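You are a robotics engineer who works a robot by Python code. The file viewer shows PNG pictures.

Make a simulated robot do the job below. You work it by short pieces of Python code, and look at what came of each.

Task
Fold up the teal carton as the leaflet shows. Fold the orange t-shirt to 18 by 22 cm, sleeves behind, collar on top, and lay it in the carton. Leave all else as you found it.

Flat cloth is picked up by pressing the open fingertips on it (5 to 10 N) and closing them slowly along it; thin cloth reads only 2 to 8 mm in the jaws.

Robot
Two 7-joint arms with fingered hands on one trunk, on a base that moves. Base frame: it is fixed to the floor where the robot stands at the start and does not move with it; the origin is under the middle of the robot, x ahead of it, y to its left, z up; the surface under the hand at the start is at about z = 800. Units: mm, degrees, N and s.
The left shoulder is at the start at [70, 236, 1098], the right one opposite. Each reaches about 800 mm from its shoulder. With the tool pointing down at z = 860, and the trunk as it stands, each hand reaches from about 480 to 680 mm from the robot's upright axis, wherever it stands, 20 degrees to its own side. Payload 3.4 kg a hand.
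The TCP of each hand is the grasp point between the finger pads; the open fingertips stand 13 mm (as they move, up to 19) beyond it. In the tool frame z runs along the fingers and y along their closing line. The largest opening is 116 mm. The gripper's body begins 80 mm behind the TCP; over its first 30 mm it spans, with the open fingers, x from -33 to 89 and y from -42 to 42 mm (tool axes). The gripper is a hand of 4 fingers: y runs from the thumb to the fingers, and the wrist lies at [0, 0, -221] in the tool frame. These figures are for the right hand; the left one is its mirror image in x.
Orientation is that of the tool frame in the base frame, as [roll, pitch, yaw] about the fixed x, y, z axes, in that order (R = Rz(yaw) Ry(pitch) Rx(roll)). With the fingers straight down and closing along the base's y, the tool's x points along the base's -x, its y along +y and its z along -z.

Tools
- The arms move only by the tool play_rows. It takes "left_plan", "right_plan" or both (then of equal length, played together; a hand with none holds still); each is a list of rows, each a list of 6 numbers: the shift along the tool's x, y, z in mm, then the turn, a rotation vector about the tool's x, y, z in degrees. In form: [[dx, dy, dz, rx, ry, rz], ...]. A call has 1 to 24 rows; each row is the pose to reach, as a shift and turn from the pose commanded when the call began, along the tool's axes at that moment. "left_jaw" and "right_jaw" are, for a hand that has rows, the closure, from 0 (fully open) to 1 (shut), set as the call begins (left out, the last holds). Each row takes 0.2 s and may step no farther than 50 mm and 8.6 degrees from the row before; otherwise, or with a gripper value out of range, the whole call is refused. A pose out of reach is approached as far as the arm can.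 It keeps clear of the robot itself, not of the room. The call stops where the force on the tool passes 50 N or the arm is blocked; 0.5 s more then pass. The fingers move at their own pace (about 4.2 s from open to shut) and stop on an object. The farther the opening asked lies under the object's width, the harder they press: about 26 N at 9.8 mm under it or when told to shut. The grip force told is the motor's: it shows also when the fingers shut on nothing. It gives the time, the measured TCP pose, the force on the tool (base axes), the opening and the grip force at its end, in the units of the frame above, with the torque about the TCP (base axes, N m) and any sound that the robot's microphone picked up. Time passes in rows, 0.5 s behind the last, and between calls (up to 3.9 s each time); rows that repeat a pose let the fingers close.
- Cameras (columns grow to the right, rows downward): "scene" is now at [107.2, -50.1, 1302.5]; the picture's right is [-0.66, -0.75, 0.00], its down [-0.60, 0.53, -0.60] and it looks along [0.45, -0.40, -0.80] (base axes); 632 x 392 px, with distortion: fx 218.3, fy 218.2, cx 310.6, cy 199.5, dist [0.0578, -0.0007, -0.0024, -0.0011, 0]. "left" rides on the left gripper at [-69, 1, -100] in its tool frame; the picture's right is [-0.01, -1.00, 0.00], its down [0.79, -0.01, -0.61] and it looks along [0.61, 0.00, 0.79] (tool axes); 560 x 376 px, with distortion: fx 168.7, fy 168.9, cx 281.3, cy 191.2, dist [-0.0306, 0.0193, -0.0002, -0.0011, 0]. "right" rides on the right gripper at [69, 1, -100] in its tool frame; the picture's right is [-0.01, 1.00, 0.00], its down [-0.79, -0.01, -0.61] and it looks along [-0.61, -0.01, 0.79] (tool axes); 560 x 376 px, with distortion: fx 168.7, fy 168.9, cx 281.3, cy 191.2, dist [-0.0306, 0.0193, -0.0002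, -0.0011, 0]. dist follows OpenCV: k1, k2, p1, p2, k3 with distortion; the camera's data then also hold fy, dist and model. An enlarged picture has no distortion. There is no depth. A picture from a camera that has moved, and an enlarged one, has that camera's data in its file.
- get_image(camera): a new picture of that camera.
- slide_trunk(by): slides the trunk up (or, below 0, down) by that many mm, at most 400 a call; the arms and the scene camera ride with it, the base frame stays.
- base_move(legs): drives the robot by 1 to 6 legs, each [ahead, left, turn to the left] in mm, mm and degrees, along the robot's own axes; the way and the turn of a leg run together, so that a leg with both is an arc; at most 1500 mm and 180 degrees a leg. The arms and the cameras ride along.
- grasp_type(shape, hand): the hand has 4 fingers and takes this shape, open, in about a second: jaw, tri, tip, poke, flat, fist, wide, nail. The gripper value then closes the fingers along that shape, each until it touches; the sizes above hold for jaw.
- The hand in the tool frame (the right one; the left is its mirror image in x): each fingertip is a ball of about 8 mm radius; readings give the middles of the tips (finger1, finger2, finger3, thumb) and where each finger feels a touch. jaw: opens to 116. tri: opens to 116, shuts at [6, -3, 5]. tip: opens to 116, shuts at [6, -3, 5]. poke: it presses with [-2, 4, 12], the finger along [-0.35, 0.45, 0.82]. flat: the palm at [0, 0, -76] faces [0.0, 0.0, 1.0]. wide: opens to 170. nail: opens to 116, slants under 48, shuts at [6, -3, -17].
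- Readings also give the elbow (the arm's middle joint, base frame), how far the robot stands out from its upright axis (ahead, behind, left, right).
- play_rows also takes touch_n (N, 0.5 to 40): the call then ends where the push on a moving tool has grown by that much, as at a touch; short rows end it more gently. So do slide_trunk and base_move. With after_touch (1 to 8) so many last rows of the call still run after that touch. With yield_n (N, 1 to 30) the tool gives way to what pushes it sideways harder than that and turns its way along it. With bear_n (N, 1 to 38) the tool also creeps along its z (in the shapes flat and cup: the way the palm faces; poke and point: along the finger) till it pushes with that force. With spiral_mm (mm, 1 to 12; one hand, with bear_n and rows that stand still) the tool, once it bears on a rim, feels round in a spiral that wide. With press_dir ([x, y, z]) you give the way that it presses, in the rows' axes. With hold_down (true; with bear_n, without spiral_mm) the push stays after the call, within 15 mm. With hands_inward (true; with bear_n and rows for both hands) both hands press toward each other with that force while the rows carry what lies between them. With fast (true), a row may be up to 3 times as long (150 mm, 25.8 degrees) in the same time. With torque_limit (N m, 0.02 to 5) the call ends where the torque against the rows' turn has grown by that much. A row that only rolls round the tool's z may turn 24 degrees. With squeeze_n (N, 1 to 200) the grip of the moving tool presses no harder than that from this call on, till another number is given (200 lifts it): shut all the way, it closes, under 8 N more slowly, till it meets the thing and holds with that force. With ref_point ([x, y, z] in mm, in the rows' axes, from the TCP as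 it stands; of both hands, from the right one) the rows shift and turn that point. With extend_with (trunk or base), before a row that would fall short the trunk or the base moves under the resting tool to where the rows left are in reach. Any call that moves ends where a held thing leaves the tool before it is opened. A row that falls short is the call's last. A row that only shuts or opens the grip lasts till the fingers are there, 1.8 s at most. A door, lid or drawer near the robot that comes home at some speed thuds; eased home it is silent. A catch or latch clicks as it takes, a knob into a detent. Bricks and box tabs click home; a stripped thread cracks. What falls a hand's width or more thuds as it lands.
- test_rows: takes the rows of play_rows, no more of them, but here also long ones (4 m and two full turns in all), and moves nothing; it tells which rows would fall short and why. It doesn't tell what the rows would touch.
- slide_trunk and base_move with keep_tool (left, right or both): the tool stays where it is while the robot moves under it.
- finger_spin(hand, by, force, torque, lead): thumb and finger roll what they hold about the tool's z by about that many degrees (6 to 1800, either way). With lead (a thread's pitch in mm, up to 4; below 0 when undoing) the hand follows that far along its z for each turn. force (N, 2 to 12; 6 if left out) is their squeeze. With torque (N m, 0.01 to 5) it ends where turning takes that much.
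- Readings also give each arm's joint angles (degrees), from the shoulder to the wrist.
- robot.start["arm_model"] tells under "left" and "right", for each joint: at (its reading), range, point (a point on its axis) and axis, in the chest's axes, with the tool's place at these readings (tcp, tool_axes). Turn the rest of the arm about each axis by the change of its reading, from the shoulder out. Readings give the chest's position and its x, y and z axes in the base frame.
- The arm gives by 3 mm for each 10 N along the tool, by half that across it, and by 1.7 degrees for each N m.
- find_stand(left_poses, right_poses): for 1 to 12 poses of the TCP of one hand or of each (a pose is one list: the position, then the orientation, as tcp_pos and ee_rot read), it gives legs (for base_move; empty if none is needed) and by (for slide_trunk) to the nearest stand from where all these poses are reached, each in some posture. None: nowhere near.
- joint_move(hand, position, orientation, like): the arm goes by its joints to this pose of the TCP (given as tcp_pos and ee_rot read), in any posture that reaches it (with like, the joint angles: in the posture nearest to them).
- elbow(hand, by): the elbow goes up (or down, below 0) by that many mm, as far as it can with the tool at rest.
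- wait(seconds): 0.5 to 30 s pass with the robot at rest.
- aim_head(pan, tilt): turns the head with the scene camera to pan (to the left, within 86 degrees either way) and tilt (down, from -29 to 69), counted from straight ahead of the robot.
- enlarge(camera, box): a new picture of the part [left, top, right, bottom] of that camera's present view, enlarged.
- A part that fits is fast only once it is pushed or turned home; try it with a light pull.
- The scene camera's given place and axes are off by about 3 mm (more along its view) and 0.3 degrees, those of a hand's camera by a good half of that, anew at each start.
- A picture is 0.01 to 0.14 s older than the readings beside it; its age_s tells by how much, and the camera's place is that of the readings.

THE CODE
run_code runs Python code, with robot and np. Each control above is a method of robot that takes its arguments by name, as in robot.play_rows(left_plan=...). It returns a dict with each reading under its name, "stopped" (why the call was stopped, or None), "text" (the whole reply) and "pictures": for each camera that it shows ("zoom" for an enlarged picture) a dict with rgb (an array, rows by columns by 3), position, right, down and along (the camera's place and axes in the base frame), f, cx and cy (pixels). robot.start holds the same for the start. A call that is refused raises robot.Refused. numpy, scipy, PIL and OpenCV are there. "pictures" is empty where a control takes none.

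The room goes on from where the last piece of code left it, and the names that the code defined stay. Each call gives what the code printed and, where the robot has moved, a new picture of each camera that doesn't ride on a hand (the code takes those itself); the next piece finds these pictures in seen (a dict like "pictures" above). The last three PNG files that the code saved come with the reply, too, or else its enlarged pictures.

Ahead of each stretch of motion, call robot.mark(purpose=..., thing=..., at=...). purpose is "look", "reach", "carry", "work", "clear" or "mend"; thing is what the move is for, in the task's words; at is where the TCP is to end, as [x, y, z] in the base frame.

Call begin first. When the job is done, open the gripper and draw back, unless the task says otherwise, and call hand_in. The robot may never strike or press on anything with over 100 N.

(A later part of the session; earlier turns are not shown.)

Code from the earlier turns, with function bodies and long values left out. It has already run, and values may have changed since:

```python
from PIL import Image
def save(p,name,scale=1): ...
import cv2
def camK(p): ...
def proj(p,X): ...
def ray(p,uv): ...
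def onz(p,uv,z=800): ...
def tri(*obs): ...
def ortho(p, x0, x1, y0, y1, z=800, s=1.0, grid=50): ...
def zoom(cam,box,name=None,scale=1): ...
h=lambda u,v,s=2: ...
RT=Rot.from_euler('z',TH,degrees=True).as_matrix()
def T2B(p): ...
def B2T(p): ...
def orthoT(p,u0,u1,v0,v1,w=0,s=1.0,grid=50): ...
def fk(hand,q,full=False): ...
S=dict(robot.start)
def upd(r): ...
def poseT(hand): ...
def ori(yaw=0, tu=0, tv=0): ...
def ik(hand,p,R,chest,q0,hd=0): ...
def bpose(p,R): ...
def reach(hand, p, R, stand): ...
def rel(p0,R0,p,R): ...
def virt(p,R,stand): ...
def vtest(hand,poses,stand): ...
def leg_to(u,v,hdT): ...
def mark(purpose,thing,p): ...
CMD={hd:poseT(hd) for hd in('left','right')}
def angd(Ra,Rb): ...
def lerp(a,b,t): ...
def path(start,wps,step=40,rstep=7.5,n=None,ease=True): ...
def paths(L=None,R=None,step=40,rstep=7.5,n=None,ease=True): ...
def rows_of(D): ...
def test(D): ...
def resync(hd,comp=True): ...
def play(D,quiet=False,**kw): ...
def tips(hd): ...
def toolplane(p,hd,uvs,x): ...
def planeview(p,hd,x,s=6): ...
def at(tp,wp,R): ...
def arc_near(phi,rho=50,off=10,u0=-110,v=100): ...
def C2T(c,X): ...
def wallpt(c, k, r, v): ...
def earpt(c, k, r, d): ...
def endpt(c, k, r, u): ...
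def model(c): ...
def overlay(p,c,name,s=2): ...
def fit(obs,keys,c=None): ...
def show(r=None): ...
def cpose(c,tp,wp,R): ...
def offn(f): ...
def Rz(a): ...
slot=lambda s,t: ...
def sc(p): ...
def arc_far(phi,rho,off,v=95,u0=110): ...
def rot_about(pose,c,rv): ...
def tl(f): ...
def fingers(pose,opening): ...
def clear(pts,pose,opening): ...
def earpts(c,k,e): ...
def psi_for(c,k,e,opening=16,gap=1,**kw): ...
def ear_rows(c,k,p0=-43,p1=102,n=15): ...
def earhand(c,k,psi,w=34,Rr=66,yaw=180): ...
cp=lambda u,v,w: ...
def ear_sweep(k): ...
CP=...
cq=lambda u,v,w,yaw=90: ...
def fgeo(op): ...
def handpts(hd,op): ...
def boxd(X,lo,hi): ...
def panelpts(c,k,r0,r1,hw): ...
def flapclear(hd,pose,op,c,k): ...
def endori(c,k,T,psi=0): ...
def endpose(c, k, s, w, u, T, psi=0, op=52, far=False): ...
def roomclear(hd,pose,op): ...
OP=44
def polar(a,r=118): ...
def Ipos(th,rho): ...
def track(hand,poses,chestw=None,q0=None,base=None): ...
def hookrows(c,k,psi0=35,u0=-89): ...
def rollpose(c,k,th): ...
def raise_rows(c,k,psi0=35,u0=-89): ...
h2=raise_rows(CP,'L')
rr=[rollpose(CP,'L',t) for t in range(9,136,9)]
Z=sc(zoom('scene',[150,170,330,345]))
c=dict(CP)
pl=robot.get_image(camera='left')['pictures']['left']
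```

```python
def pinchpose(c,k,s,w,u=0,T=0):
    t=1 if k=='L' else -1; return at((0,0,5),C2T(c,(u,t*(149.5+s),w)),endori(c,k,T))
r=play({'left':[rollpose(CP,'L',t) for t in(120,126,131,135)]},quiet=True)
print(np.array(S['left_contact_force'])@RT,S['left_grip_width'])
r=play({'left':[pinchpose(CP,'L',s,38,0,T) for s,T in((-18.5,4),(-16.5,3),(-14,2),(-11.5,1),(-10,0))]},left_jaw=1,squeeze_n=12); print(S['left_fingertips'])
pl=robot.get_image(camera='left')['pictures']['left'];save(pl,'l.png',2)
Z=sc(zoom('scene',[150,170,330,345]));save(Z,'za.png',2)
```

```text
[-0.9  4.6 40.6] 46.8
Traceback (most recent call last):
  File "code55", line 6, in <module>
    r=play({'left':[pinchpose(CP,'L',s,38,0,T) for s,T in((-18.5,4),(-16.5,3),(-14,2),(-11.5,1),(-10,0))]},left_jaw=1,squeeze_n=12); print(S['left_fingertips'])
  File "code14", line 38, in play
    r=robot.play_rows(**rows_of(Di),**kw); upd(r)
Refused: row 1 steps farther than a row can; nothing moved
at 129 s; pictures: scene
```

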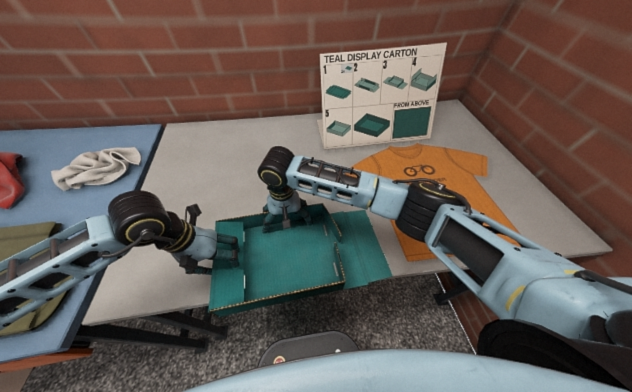

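```python
print(r['stopped']); show(); print(S['left_touch'],S['left_fingertips'],S['left_ft_torque'],CMD['left'][0])
pl=robot.get_image(camera='left')['pictures']['left'];save(pl,'l.png',2)
Z=sc(zoom('scene',[185,205,305,325]));save(Z,'za.png',2)
pr=robot.get_image(camera='right')['pictures']['right'];save(pr,'r.png',2)
```

```text
None
left T [-51.7 178.   55.2] z [0.02, -0.24, -0.97] y [-0.05, 0.97, -0.24] F [-0.9  4.6 40.6] w 46.8 g 0.0 q [31.3, 63.8, -48.9, 131.3, -109.3, 81.7, -29.9]
right T [60.8 18.7 13. ] z [-0.0, 0.0, -1.0] y [-0.05, 1.0, 0.0] F [ 2.2 -3.3 22.6] w 114.8 g 0.1 q [58.3, 8.3, -73.8, 78.3, 57.5, -93.3, -28.2]
base T [-396.1    0.7] 0.2 chest w 369
[None, None, [20.3, -33.1, 11.2], [-16.6, -33.5, 11.5]] [[-18.8, 29.0, 4.7], [18.9, 30.3, 4.8], [18.9, -31.9, 3.0], [-18.0, -31.2, 4.3]] [-1.11, 0.65, -0.03] [-51.4 175.8  43.2]
at 129 s; pictures: l.png, za.png, r.png
```

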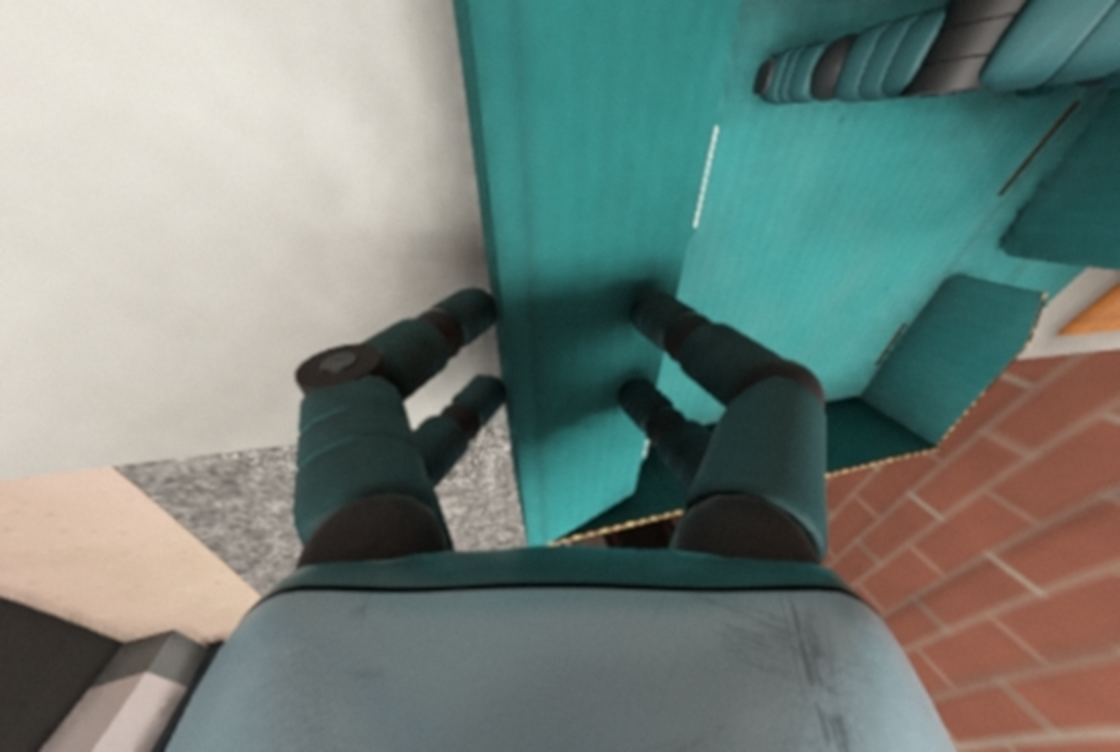

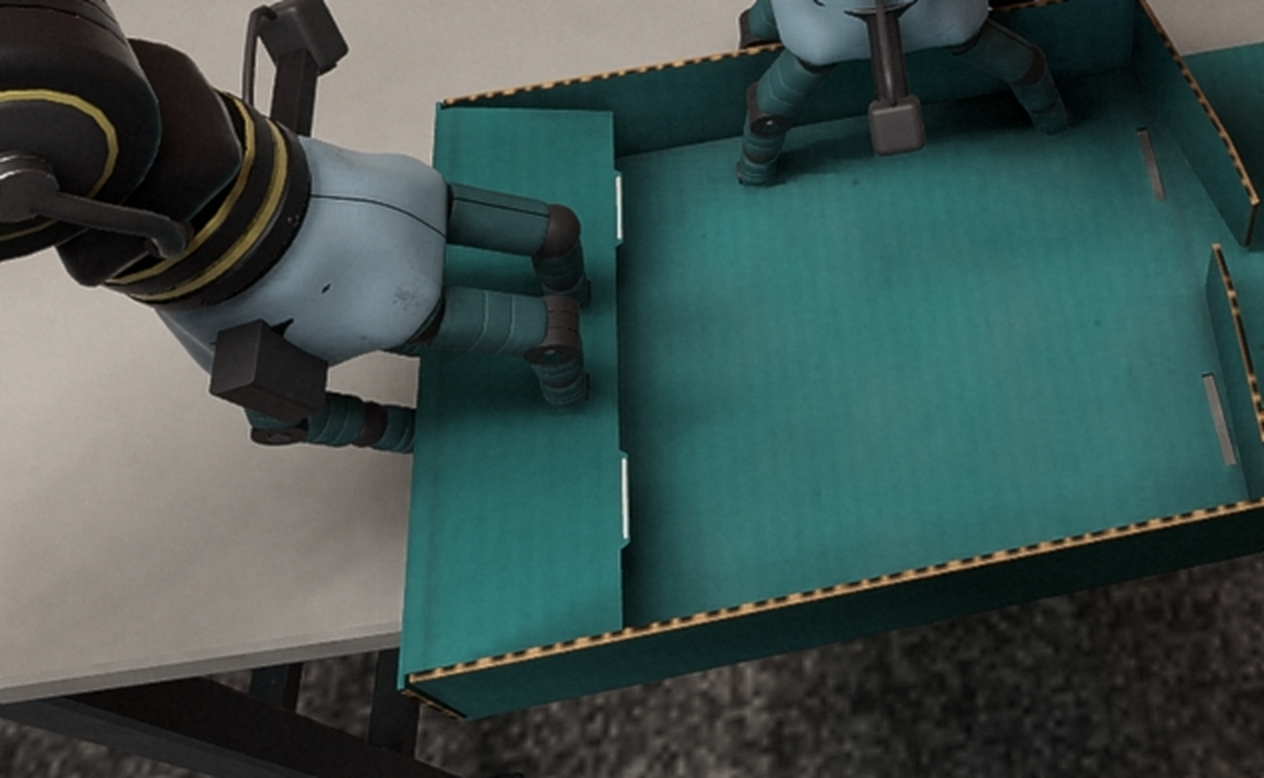

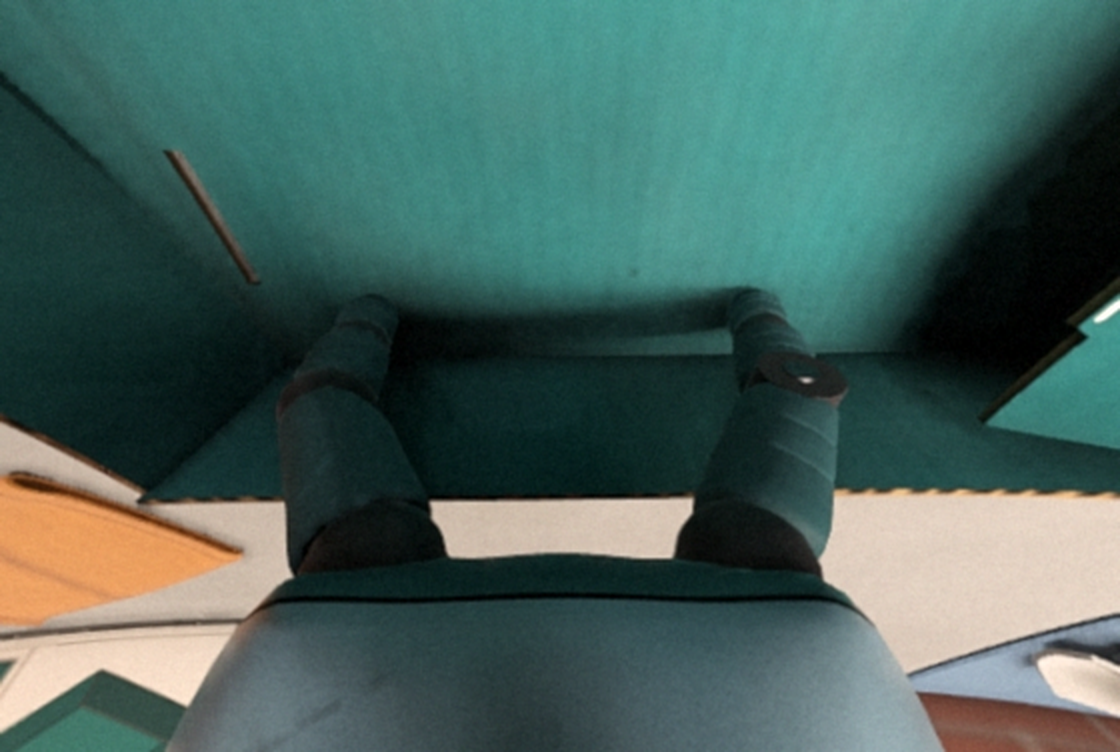

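```python
CMD['left']=rollpose(CP,'L',135)
def shift(c,k,pose,ds,dw=0):
    t=1 if k=='L' else -1; return (pose[0]+Rz(c['yaw'])@[0,t*ds,dw],pose[1])
mark('mend','teal carton',shift(CP,'L',rollpose(CP,'L',106),20,-3)[0])
rows=[rollpose(CP,'L',t) for t in(128,120,112,106)]+[shift(CP,'L',rollpose(CP,'L',106),d,-d*0.15) for d in(5,11,17,21)]
r=play({'left':rows})
def bright(p,name,g=0.5,s=2): Image.fromarray(cv2.resize((255*(p['rgb']/255.)**g).astype(np.uint8),None,fx=s,fy=s,interpolation=cv2.INTER_CUBIC)).save(name)
pl=robot.get_image(camera='left')['pictures']['left'];save(pl,'l.png',2)
Z=sc(zoom('scene',[185,205,305,325]));save(Z,'za.png',2)
pr=robot.get_image(camera='right')['pictures']['right'];bright(pr,'r.png')
```

```text
stopped: None | clock 131.0
  > left_touch: [-, -, [20.1, -32.8, 12.9], [-16.6, -34.7, 13.1]]
  > right_still pressing with: 24
  > right_touch: [[17.7, 67.3, 10.0], -, -, [18.2, -67.5, 9.7]]
left T [-53.7 199.1  64.9] z [0.02, -0.27, -0.96] y [-0.05, 0.96, -0.27] F [ 1.3 -5.1  6. ] w 46.6 g 0.1 q [29.2, 70.8, -45.3, 132.7, -103.8, 77.7, -33.6]
right T [61.3 18.6 12.8] z [-0.01, -0.0, -1.0] y [-0.05, 1.0, 0.0] F [ 0.1 -1.7 25.6] w 115.0 g 0.1 q [58.4, 8.2, -73.8, 78.3, 57.6, -93.5, -28.2]
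base T [-396.2    0.7] 0.1 chest w 369
at 131 s; pictures: scene, l.png, za.png, r.png
```

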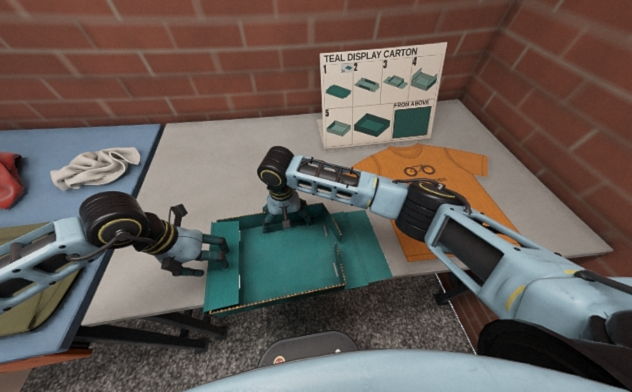

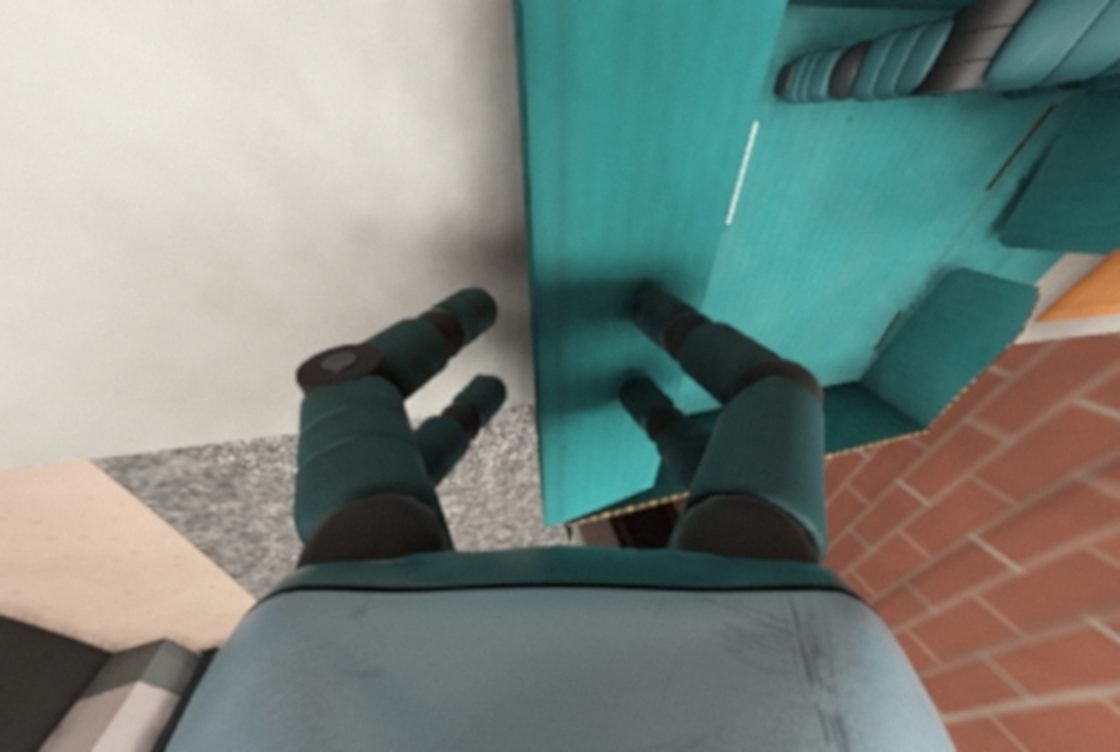

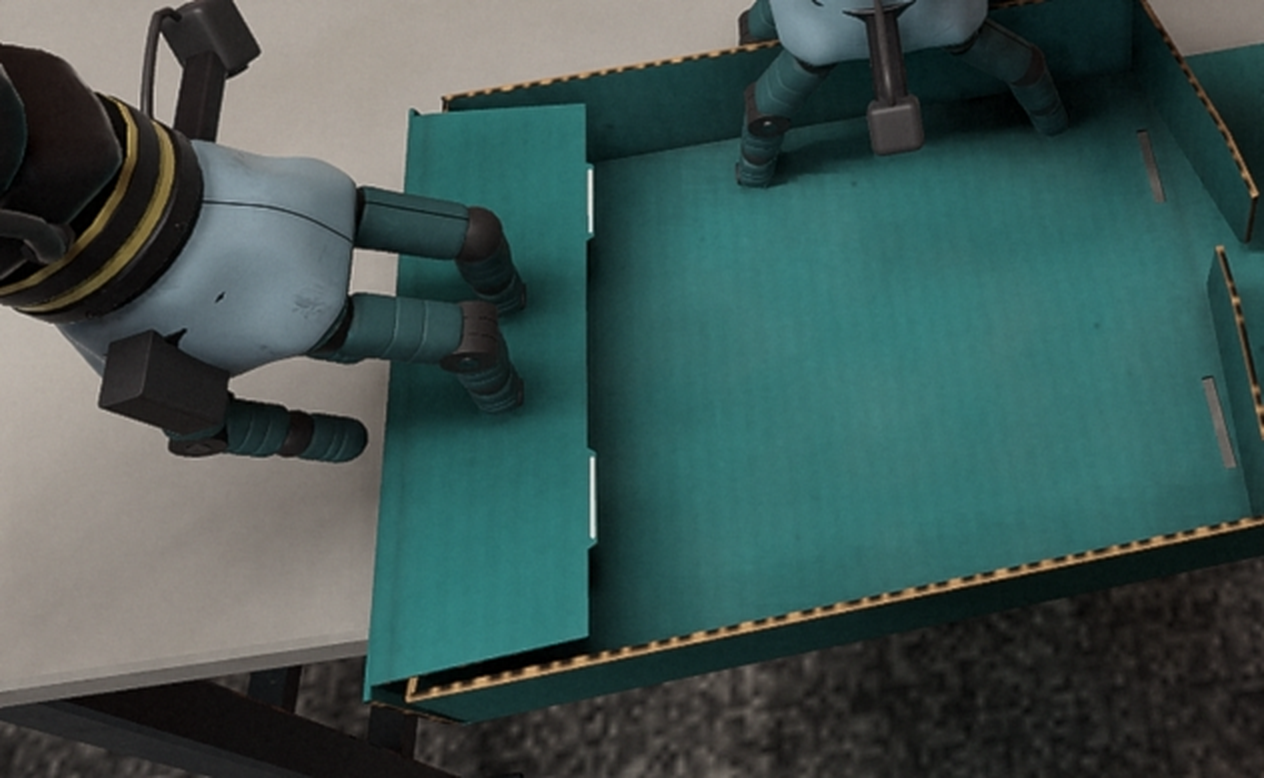

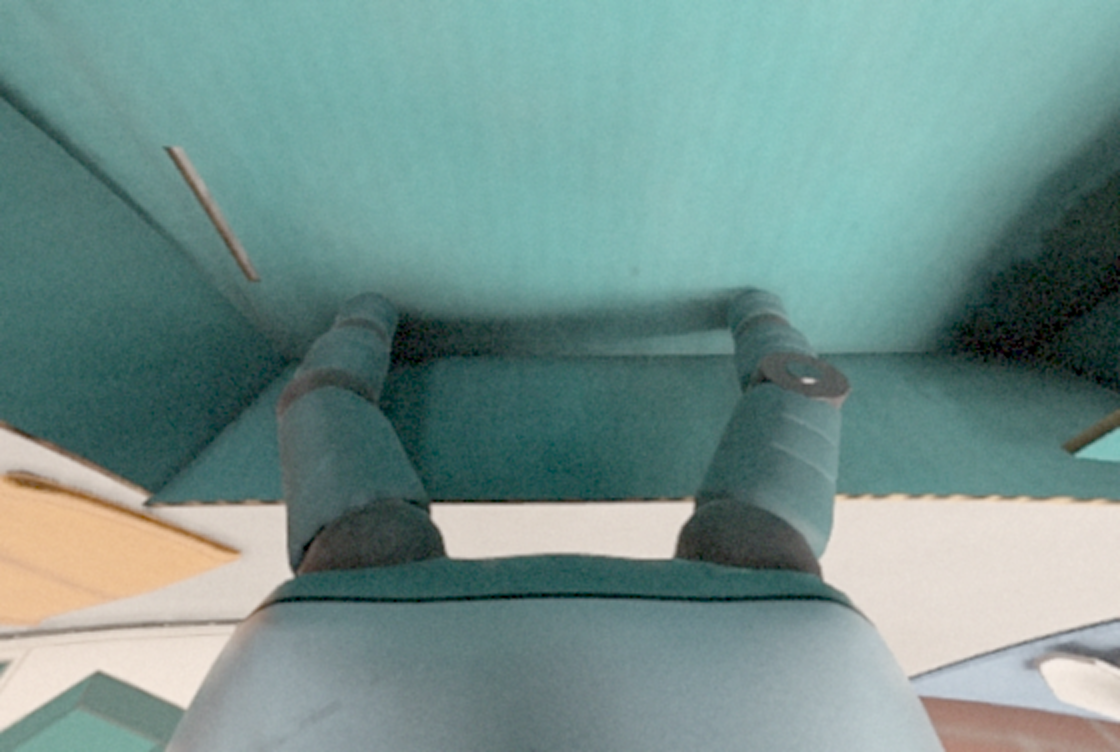

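```python
Zn=sc(zoom('scene',[200,298,232,322],'za.png',2)); Zf=sc(zoom('scene',[205,208,237,232],'zb.png',2))
z=zoom('right',[440,60,560,240]); bright(z,'zc.png',0.4)
```

```text
at 131 s; pictures: za.png, zb.png, zc.png
```

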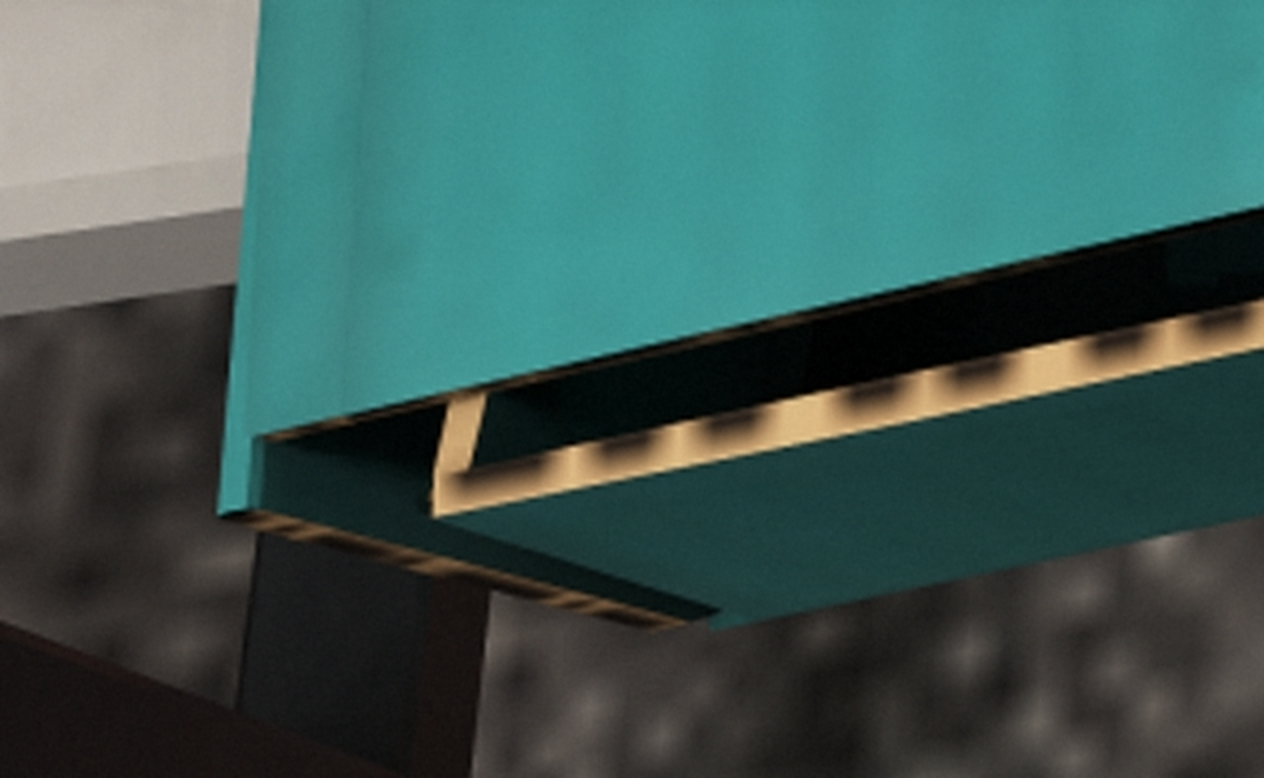

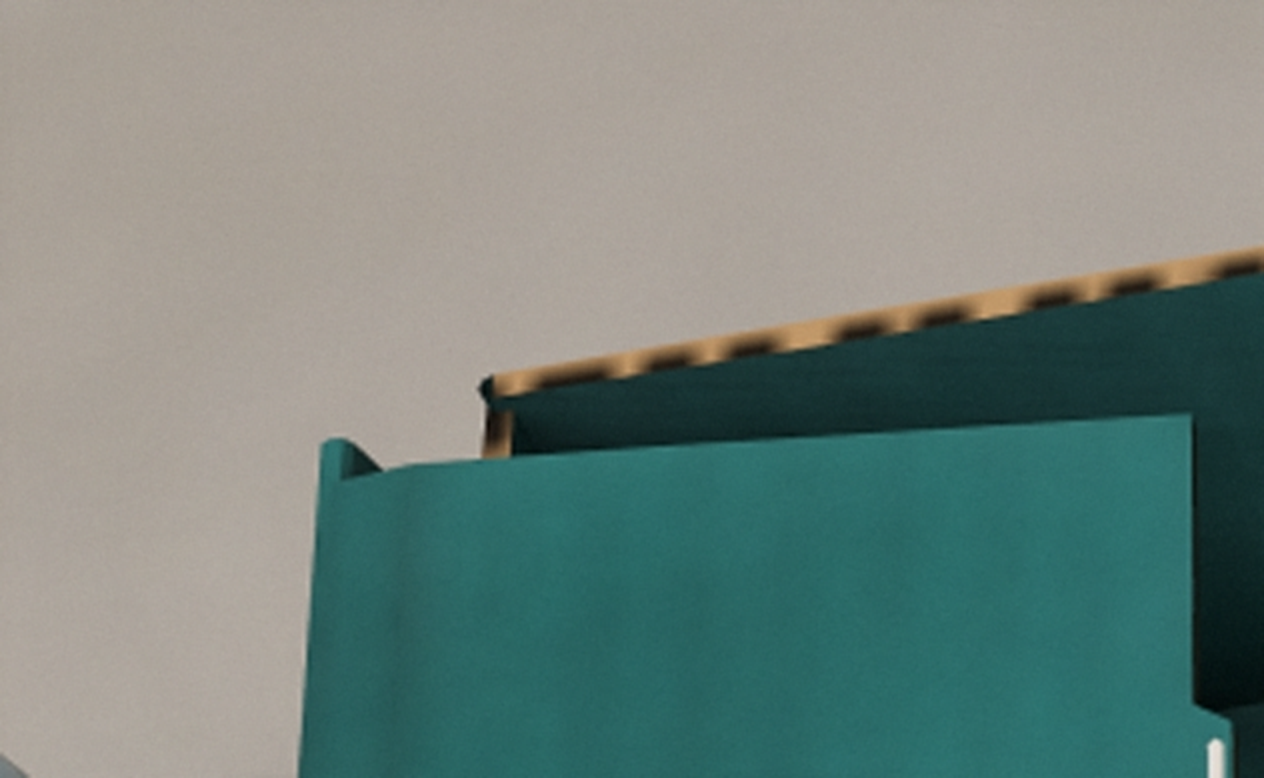

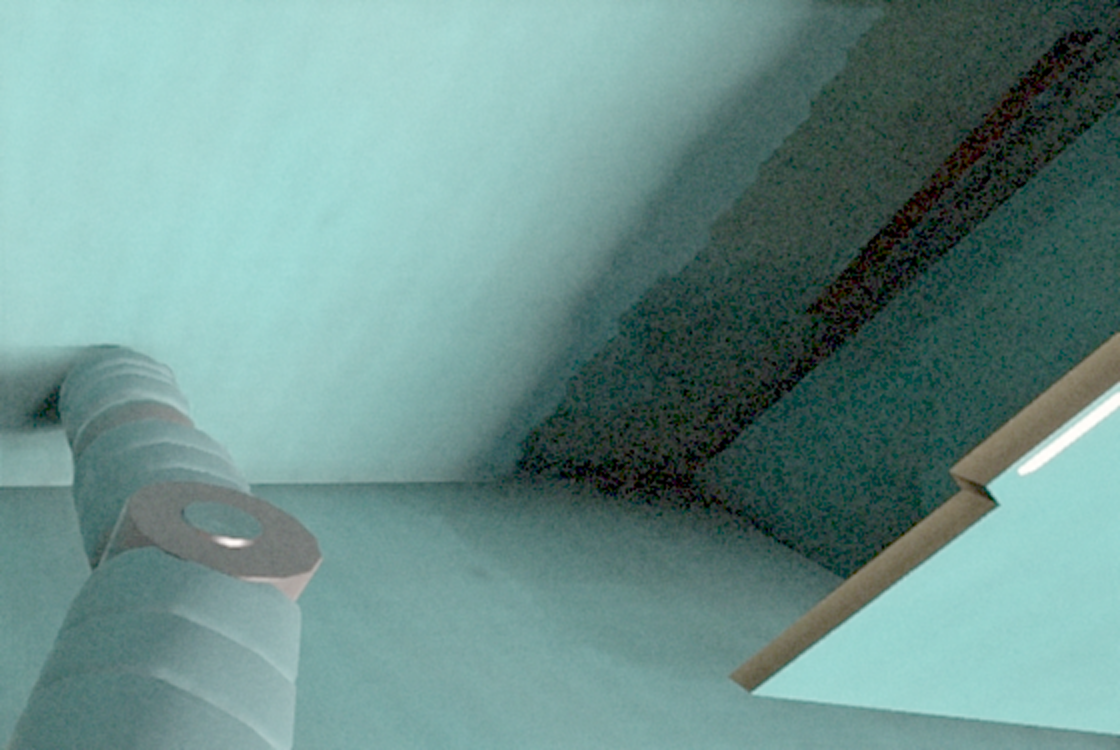

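```python
mark('work','teal carton',endpose(CP,'L',-25,46,0,6,0,OP)[0])
rows=[endpose(CP,'L',s,w,0,T,0,OP) for s,w,T in((-28.5,62,14),(-27.5,56,11),(-26,51,8),(-25,46,6))]
r=play({'left':rows},touch_n=14)
Z=sc(zoom('scene',[185,205,305,325]));save(Z,'za.png',2)
Zn=sc(zoom('scene',[195,285,245,322],'zb.png',2))
pl=robot.get_image(camera='left')['pictures']['left'];save(pl,'l.png',2)
```

```text
stopped: None | clock 132.4
  > left_touch: [-, -, [19.3, -22.7, 9.1], [-19.2, -23.0, 8.3]]
  > right_still pressing with: 24
  > right_touch: [[17.9, 67.0, 9.5], -, [-8.9, -46.6, -50.9], [18.2, -66.4, 10.2]]
left T [-53.5 200.4  49.7] z [0.01, -0.11, -0.99] y [-0.05, 0.99, -0.11] F [ 0.3 -5.7  3.3] w 42.4 g 0.1 q [32.8, 63.0, -50.4, 131.5, -113.0, 88.7, -28.6]
right T [61.2 19.1 12.8] z [-0.01, -0.0, -1.0] y [-0.05, 1.0, -0.0] F [ 0.3 -0.3 23.5] w 115.9 g 0.0 q [58.4, 8.1, -73.8, 78.3, 57.6, -93.7, -28.0]
base T [-396.2    0.7] 0.2 chest w 369
at 132 s; pictures: scene, za.png, zb.png, l.png
```

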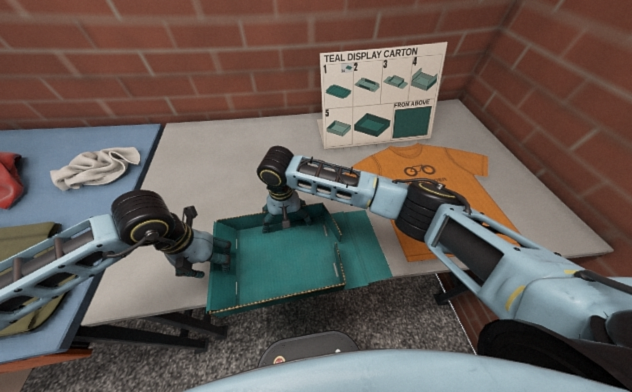

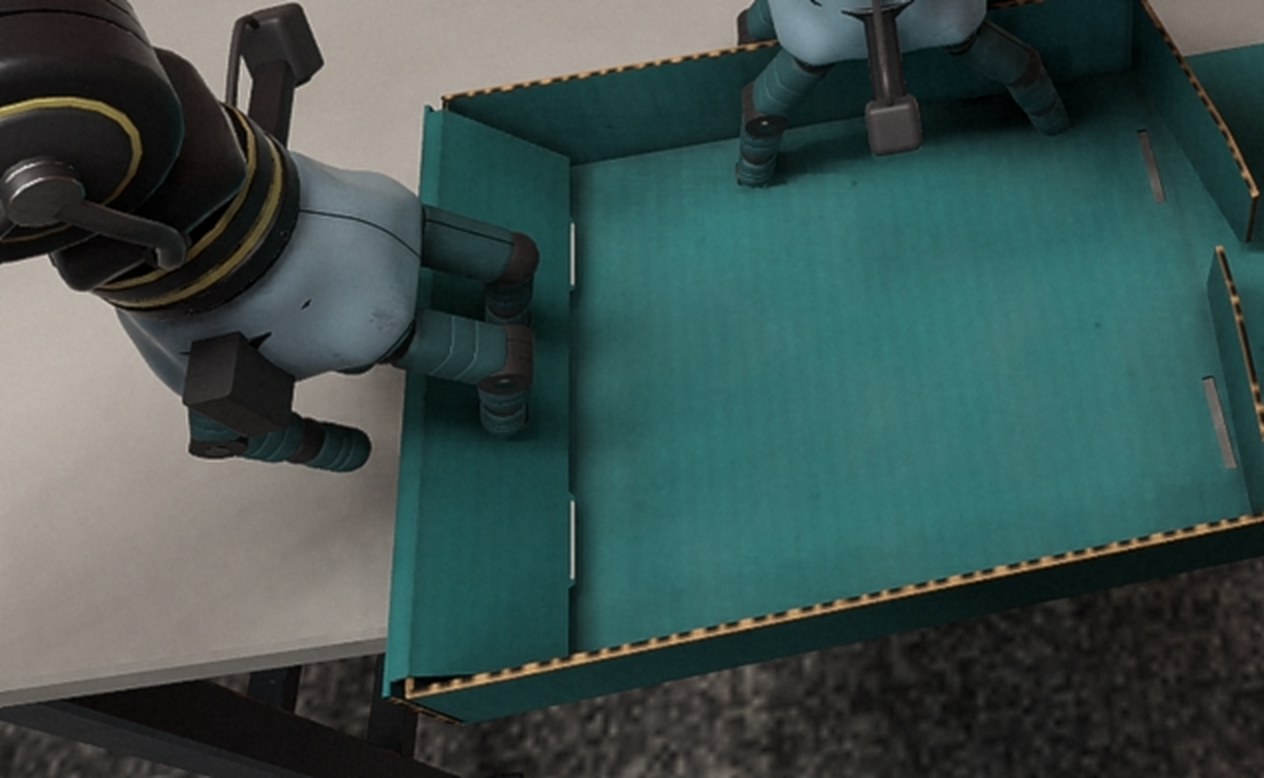

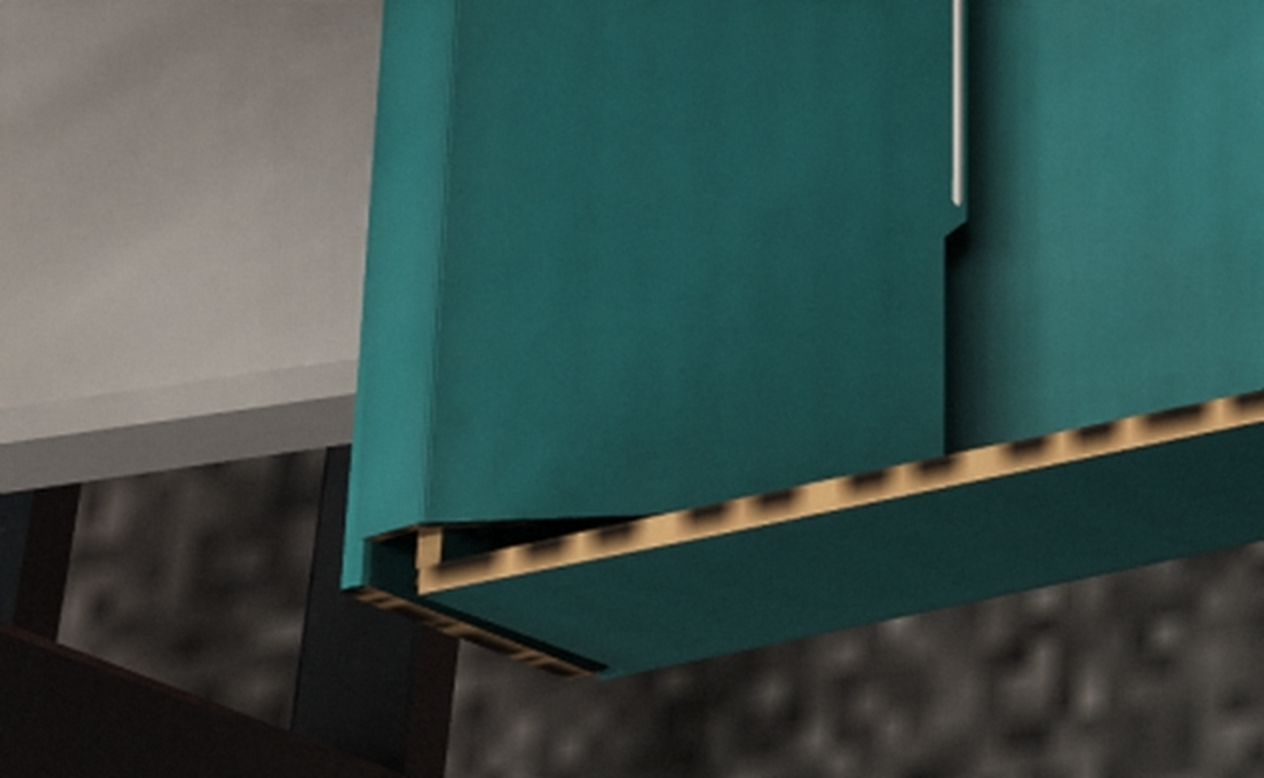

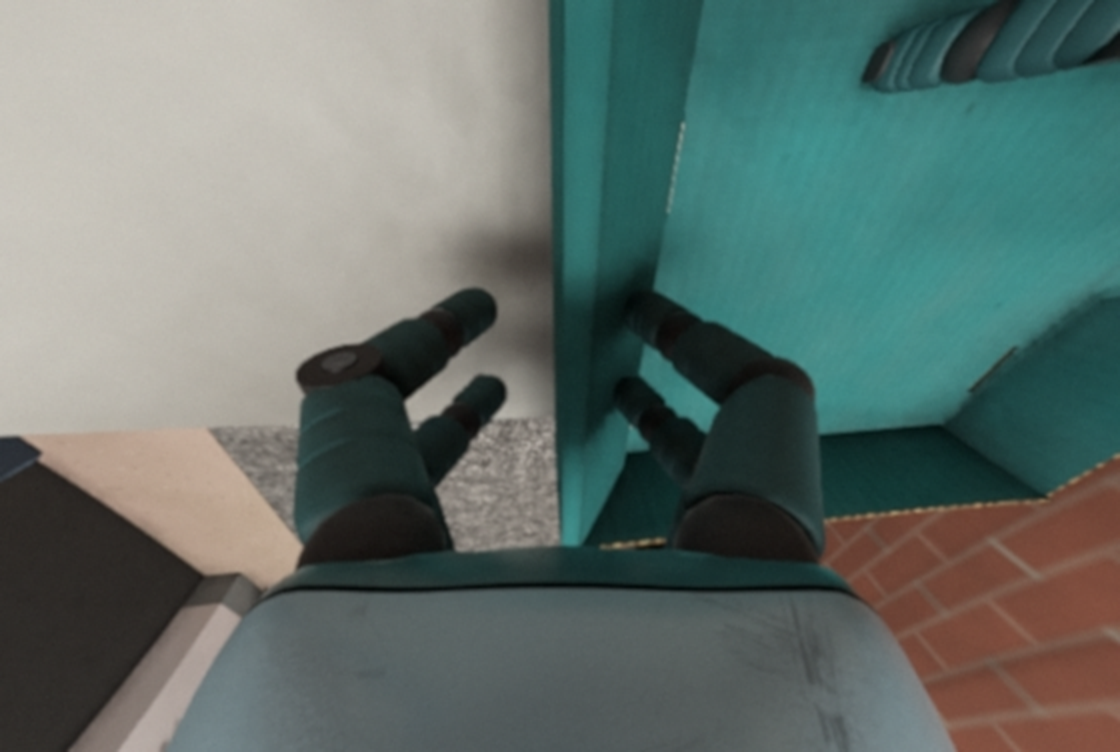

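```python
mark('work','teal carton',pinchpose(CP,'L',-3,28)[0])
rows=[pinchpose(CP,'L',s,w,0,T) for s,w,T in((3,41,5),(2,38,4),(0.8,35,3),(-0.4,33,2),(-1.5,31,1),(-2.5,29,0),(-3,28,0),(-3,28,0),(-3,28,0),(-3,28,0))]
r=play({'left':rows},left_jaw=1,squeeze_n=20); print(S['left_fingertips'])
Z=sc(zoom('scene',[185,205,305,325]));save(Z,'za.png',2)
pl=robot.get_image(camera='left')['pictures']['left'];save(pl,'l.png',2)
z=zoom('right',[440,60,560,240]); bright(z,'zc.png',0.6)
```

```text
stopped: None | clock 134.8
  > left_touch: [[-19.3, -1.1, 2.0], [19.4, -0.3, 2.2], [19.3, -11.2, 1.6], [-19.0, -10.2, 1.7]]
  > right_still pressing with: 24
  > right_touch: [[17.8, 67.1, 10.4], -, [-9.3, -48.0, -50.4], [17.4, -67.3, 9.4]]
left T [-53.6 198.2  32.5] z [0.0, 0.0, -1.0] y [-0.05, 1.0, 0.0] F [-3.3 11.1  0.4] w 19.9 g 20.2 q [34.9, 56.4, -55.7, 129.3, -120.6, 95.9, -24.9]
right T [61.6 19.2 12.8] z [-0.01, 0.0, -1.0] y [-0.05, 1.0, 0.01] F [ 0.5 -6.  24.1] w 115.6 g 0.0 q [58.2, 8.6, -73.6, 78.7, 57.7, -93.4, -28.4]
base T [-396.3    0.8] 0.2 chest w 369
[[-18.6, 4.2, 0.8], [18.4, 4.0, 2.0], [19.3, -15.7, 1.9], [-19.2, -15.7, 1.0]]
at 135 s; pictures: scene, za.png, l.png, zc.png
```

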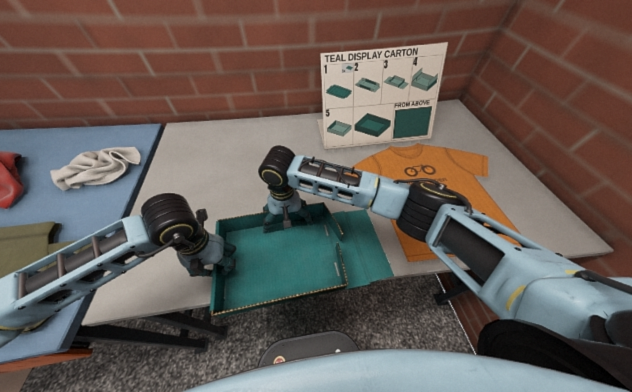

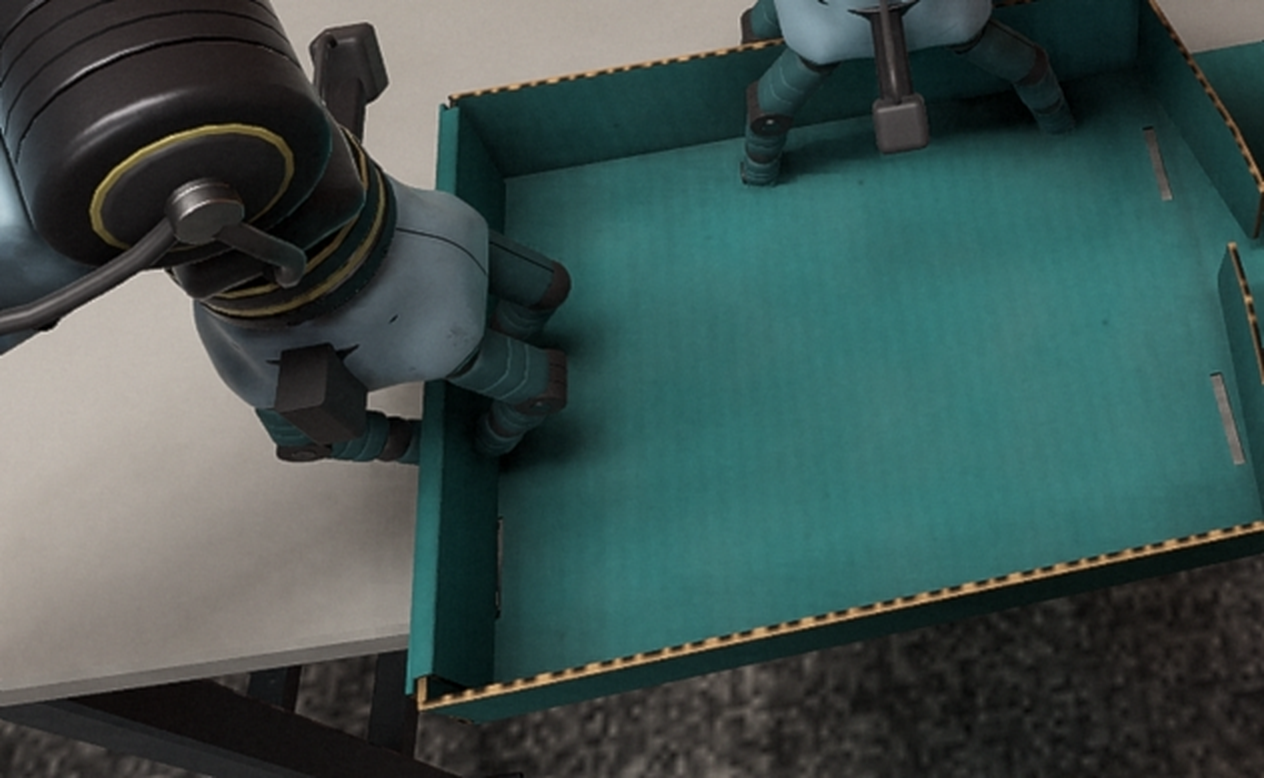

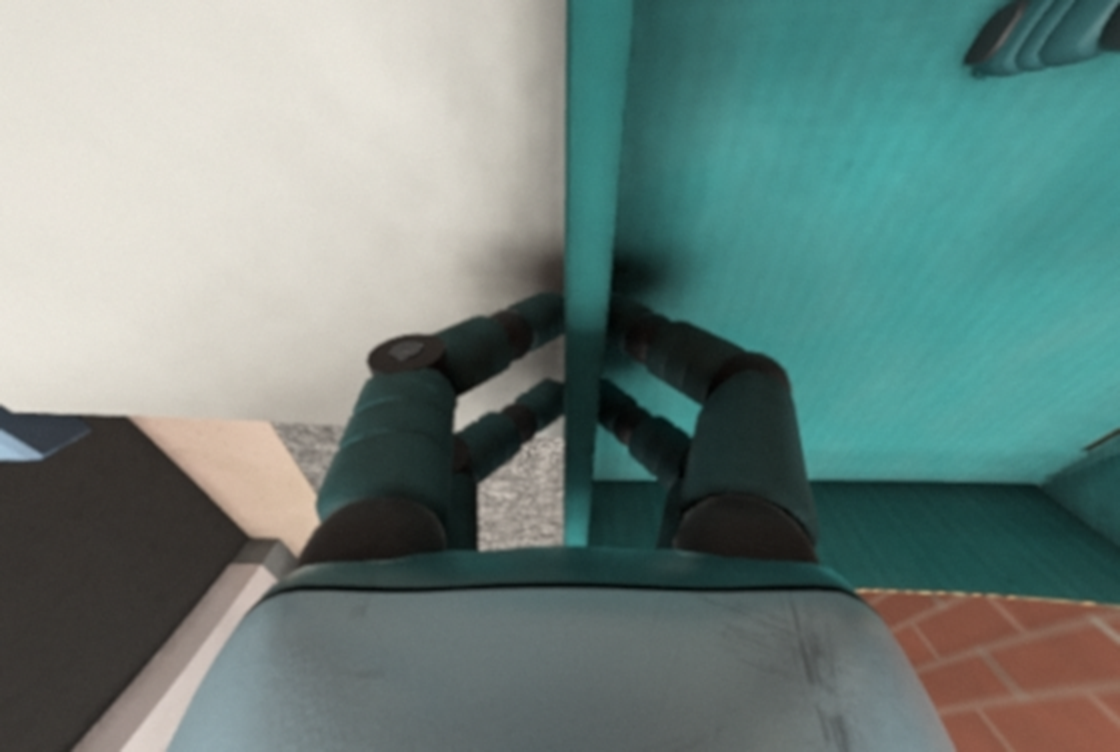

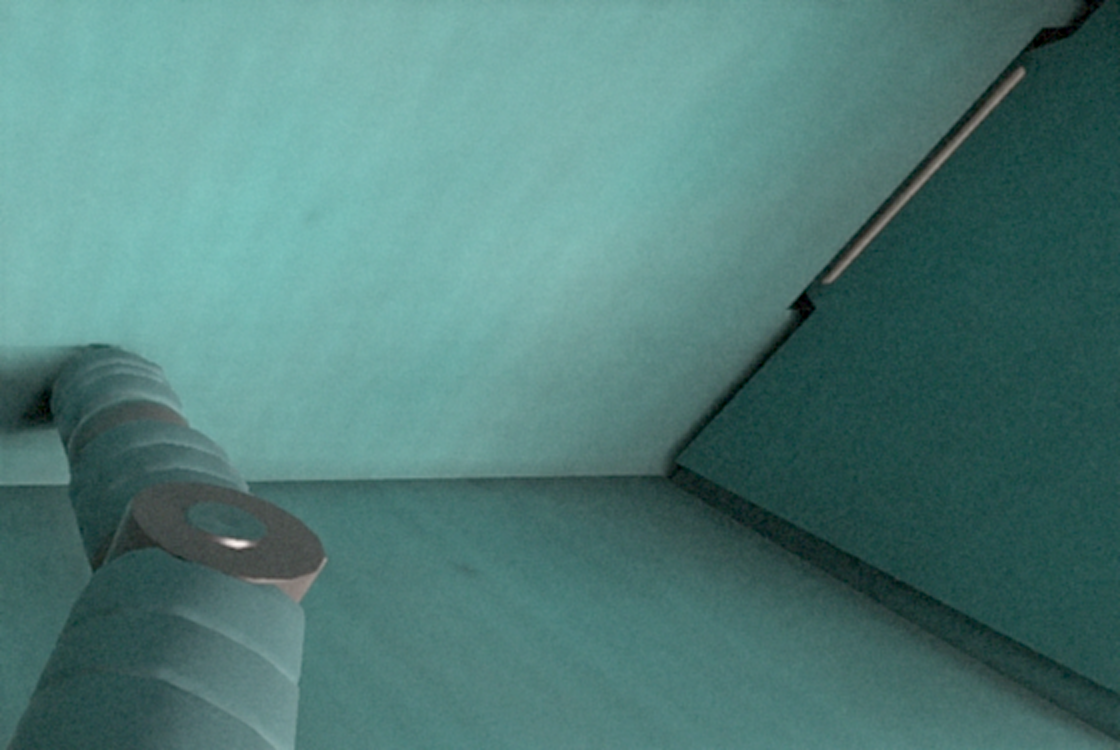

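```python
print([l for l in r['text'].split('\n') if not l.startswith(('left','right','chest'))])
CMD['left']=rows[-1]
rows=[pinchpose(CP,'L',s,w) for s,w in((-1.5,27),(-0.5,25),(0,23),(0,21),(0,20))]
r=play({'left':rows}); print(S['left_fingertips'])
z=zoom('right',[440,60,560,240]); bright(z,'zc.png',0.6)
Zn=sc(zoom('scene',[200,275,250,322],'zb.png',2))
```

```text
['clock: 134.8', 'trunk travel left (down, up): [-675.0, 265.0]', 'robot x, y, heading: [49.9, -150.9, -24.2]', 'stands out: [510.0, 260.0, 520.0, 320.0]', 'head pan, tilt: [-8.1, 54.0]']
stopped: None | clock 136.1
  > left_touch: [[-18.6, -1.9, 1.7], [19.0, -2.1, 1.4], [19.1, -11.4, 2.0], [-19.0, -10.2, 1.1]]
  > right_still pressing with: 24
  > right_touch: [[18.7, 66.4, 10.1], -, [-9.3, -50.1, -48.9], [18.2, -67.1, 10.5]]
left T [-53.7 199.1  31.4] z [0.01, -0.0, -1.0] y [-0.05, 1.0, -0.0] F [-3.2  8.1 16.7] w 20.6 g 19.7 q [34.5, 57.1, -55.6, 129.3, -120.6, 94.9, -25.4]
right T [61.4 18.8 12.9] z [-0.01, -0.0, -1.0] y [-0.05, 1.0, -0.0] F [ 3.3 -3.4 24.2] w 115.5 g 0.2 q [58.3, 8.3, -73.7, 78.3, 57.6, -93.5, -28.4]
base T [-396.1    0.7] 0.2 chest w 369
[[-18.3, 2.8, 2.4], [19.2, 3.7, 0.7], [19.3, -16.9, 2.0], [-19.2, -15.9, 1.8]]
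at 136 s; pictures: scene, zc.png, zb.png
```

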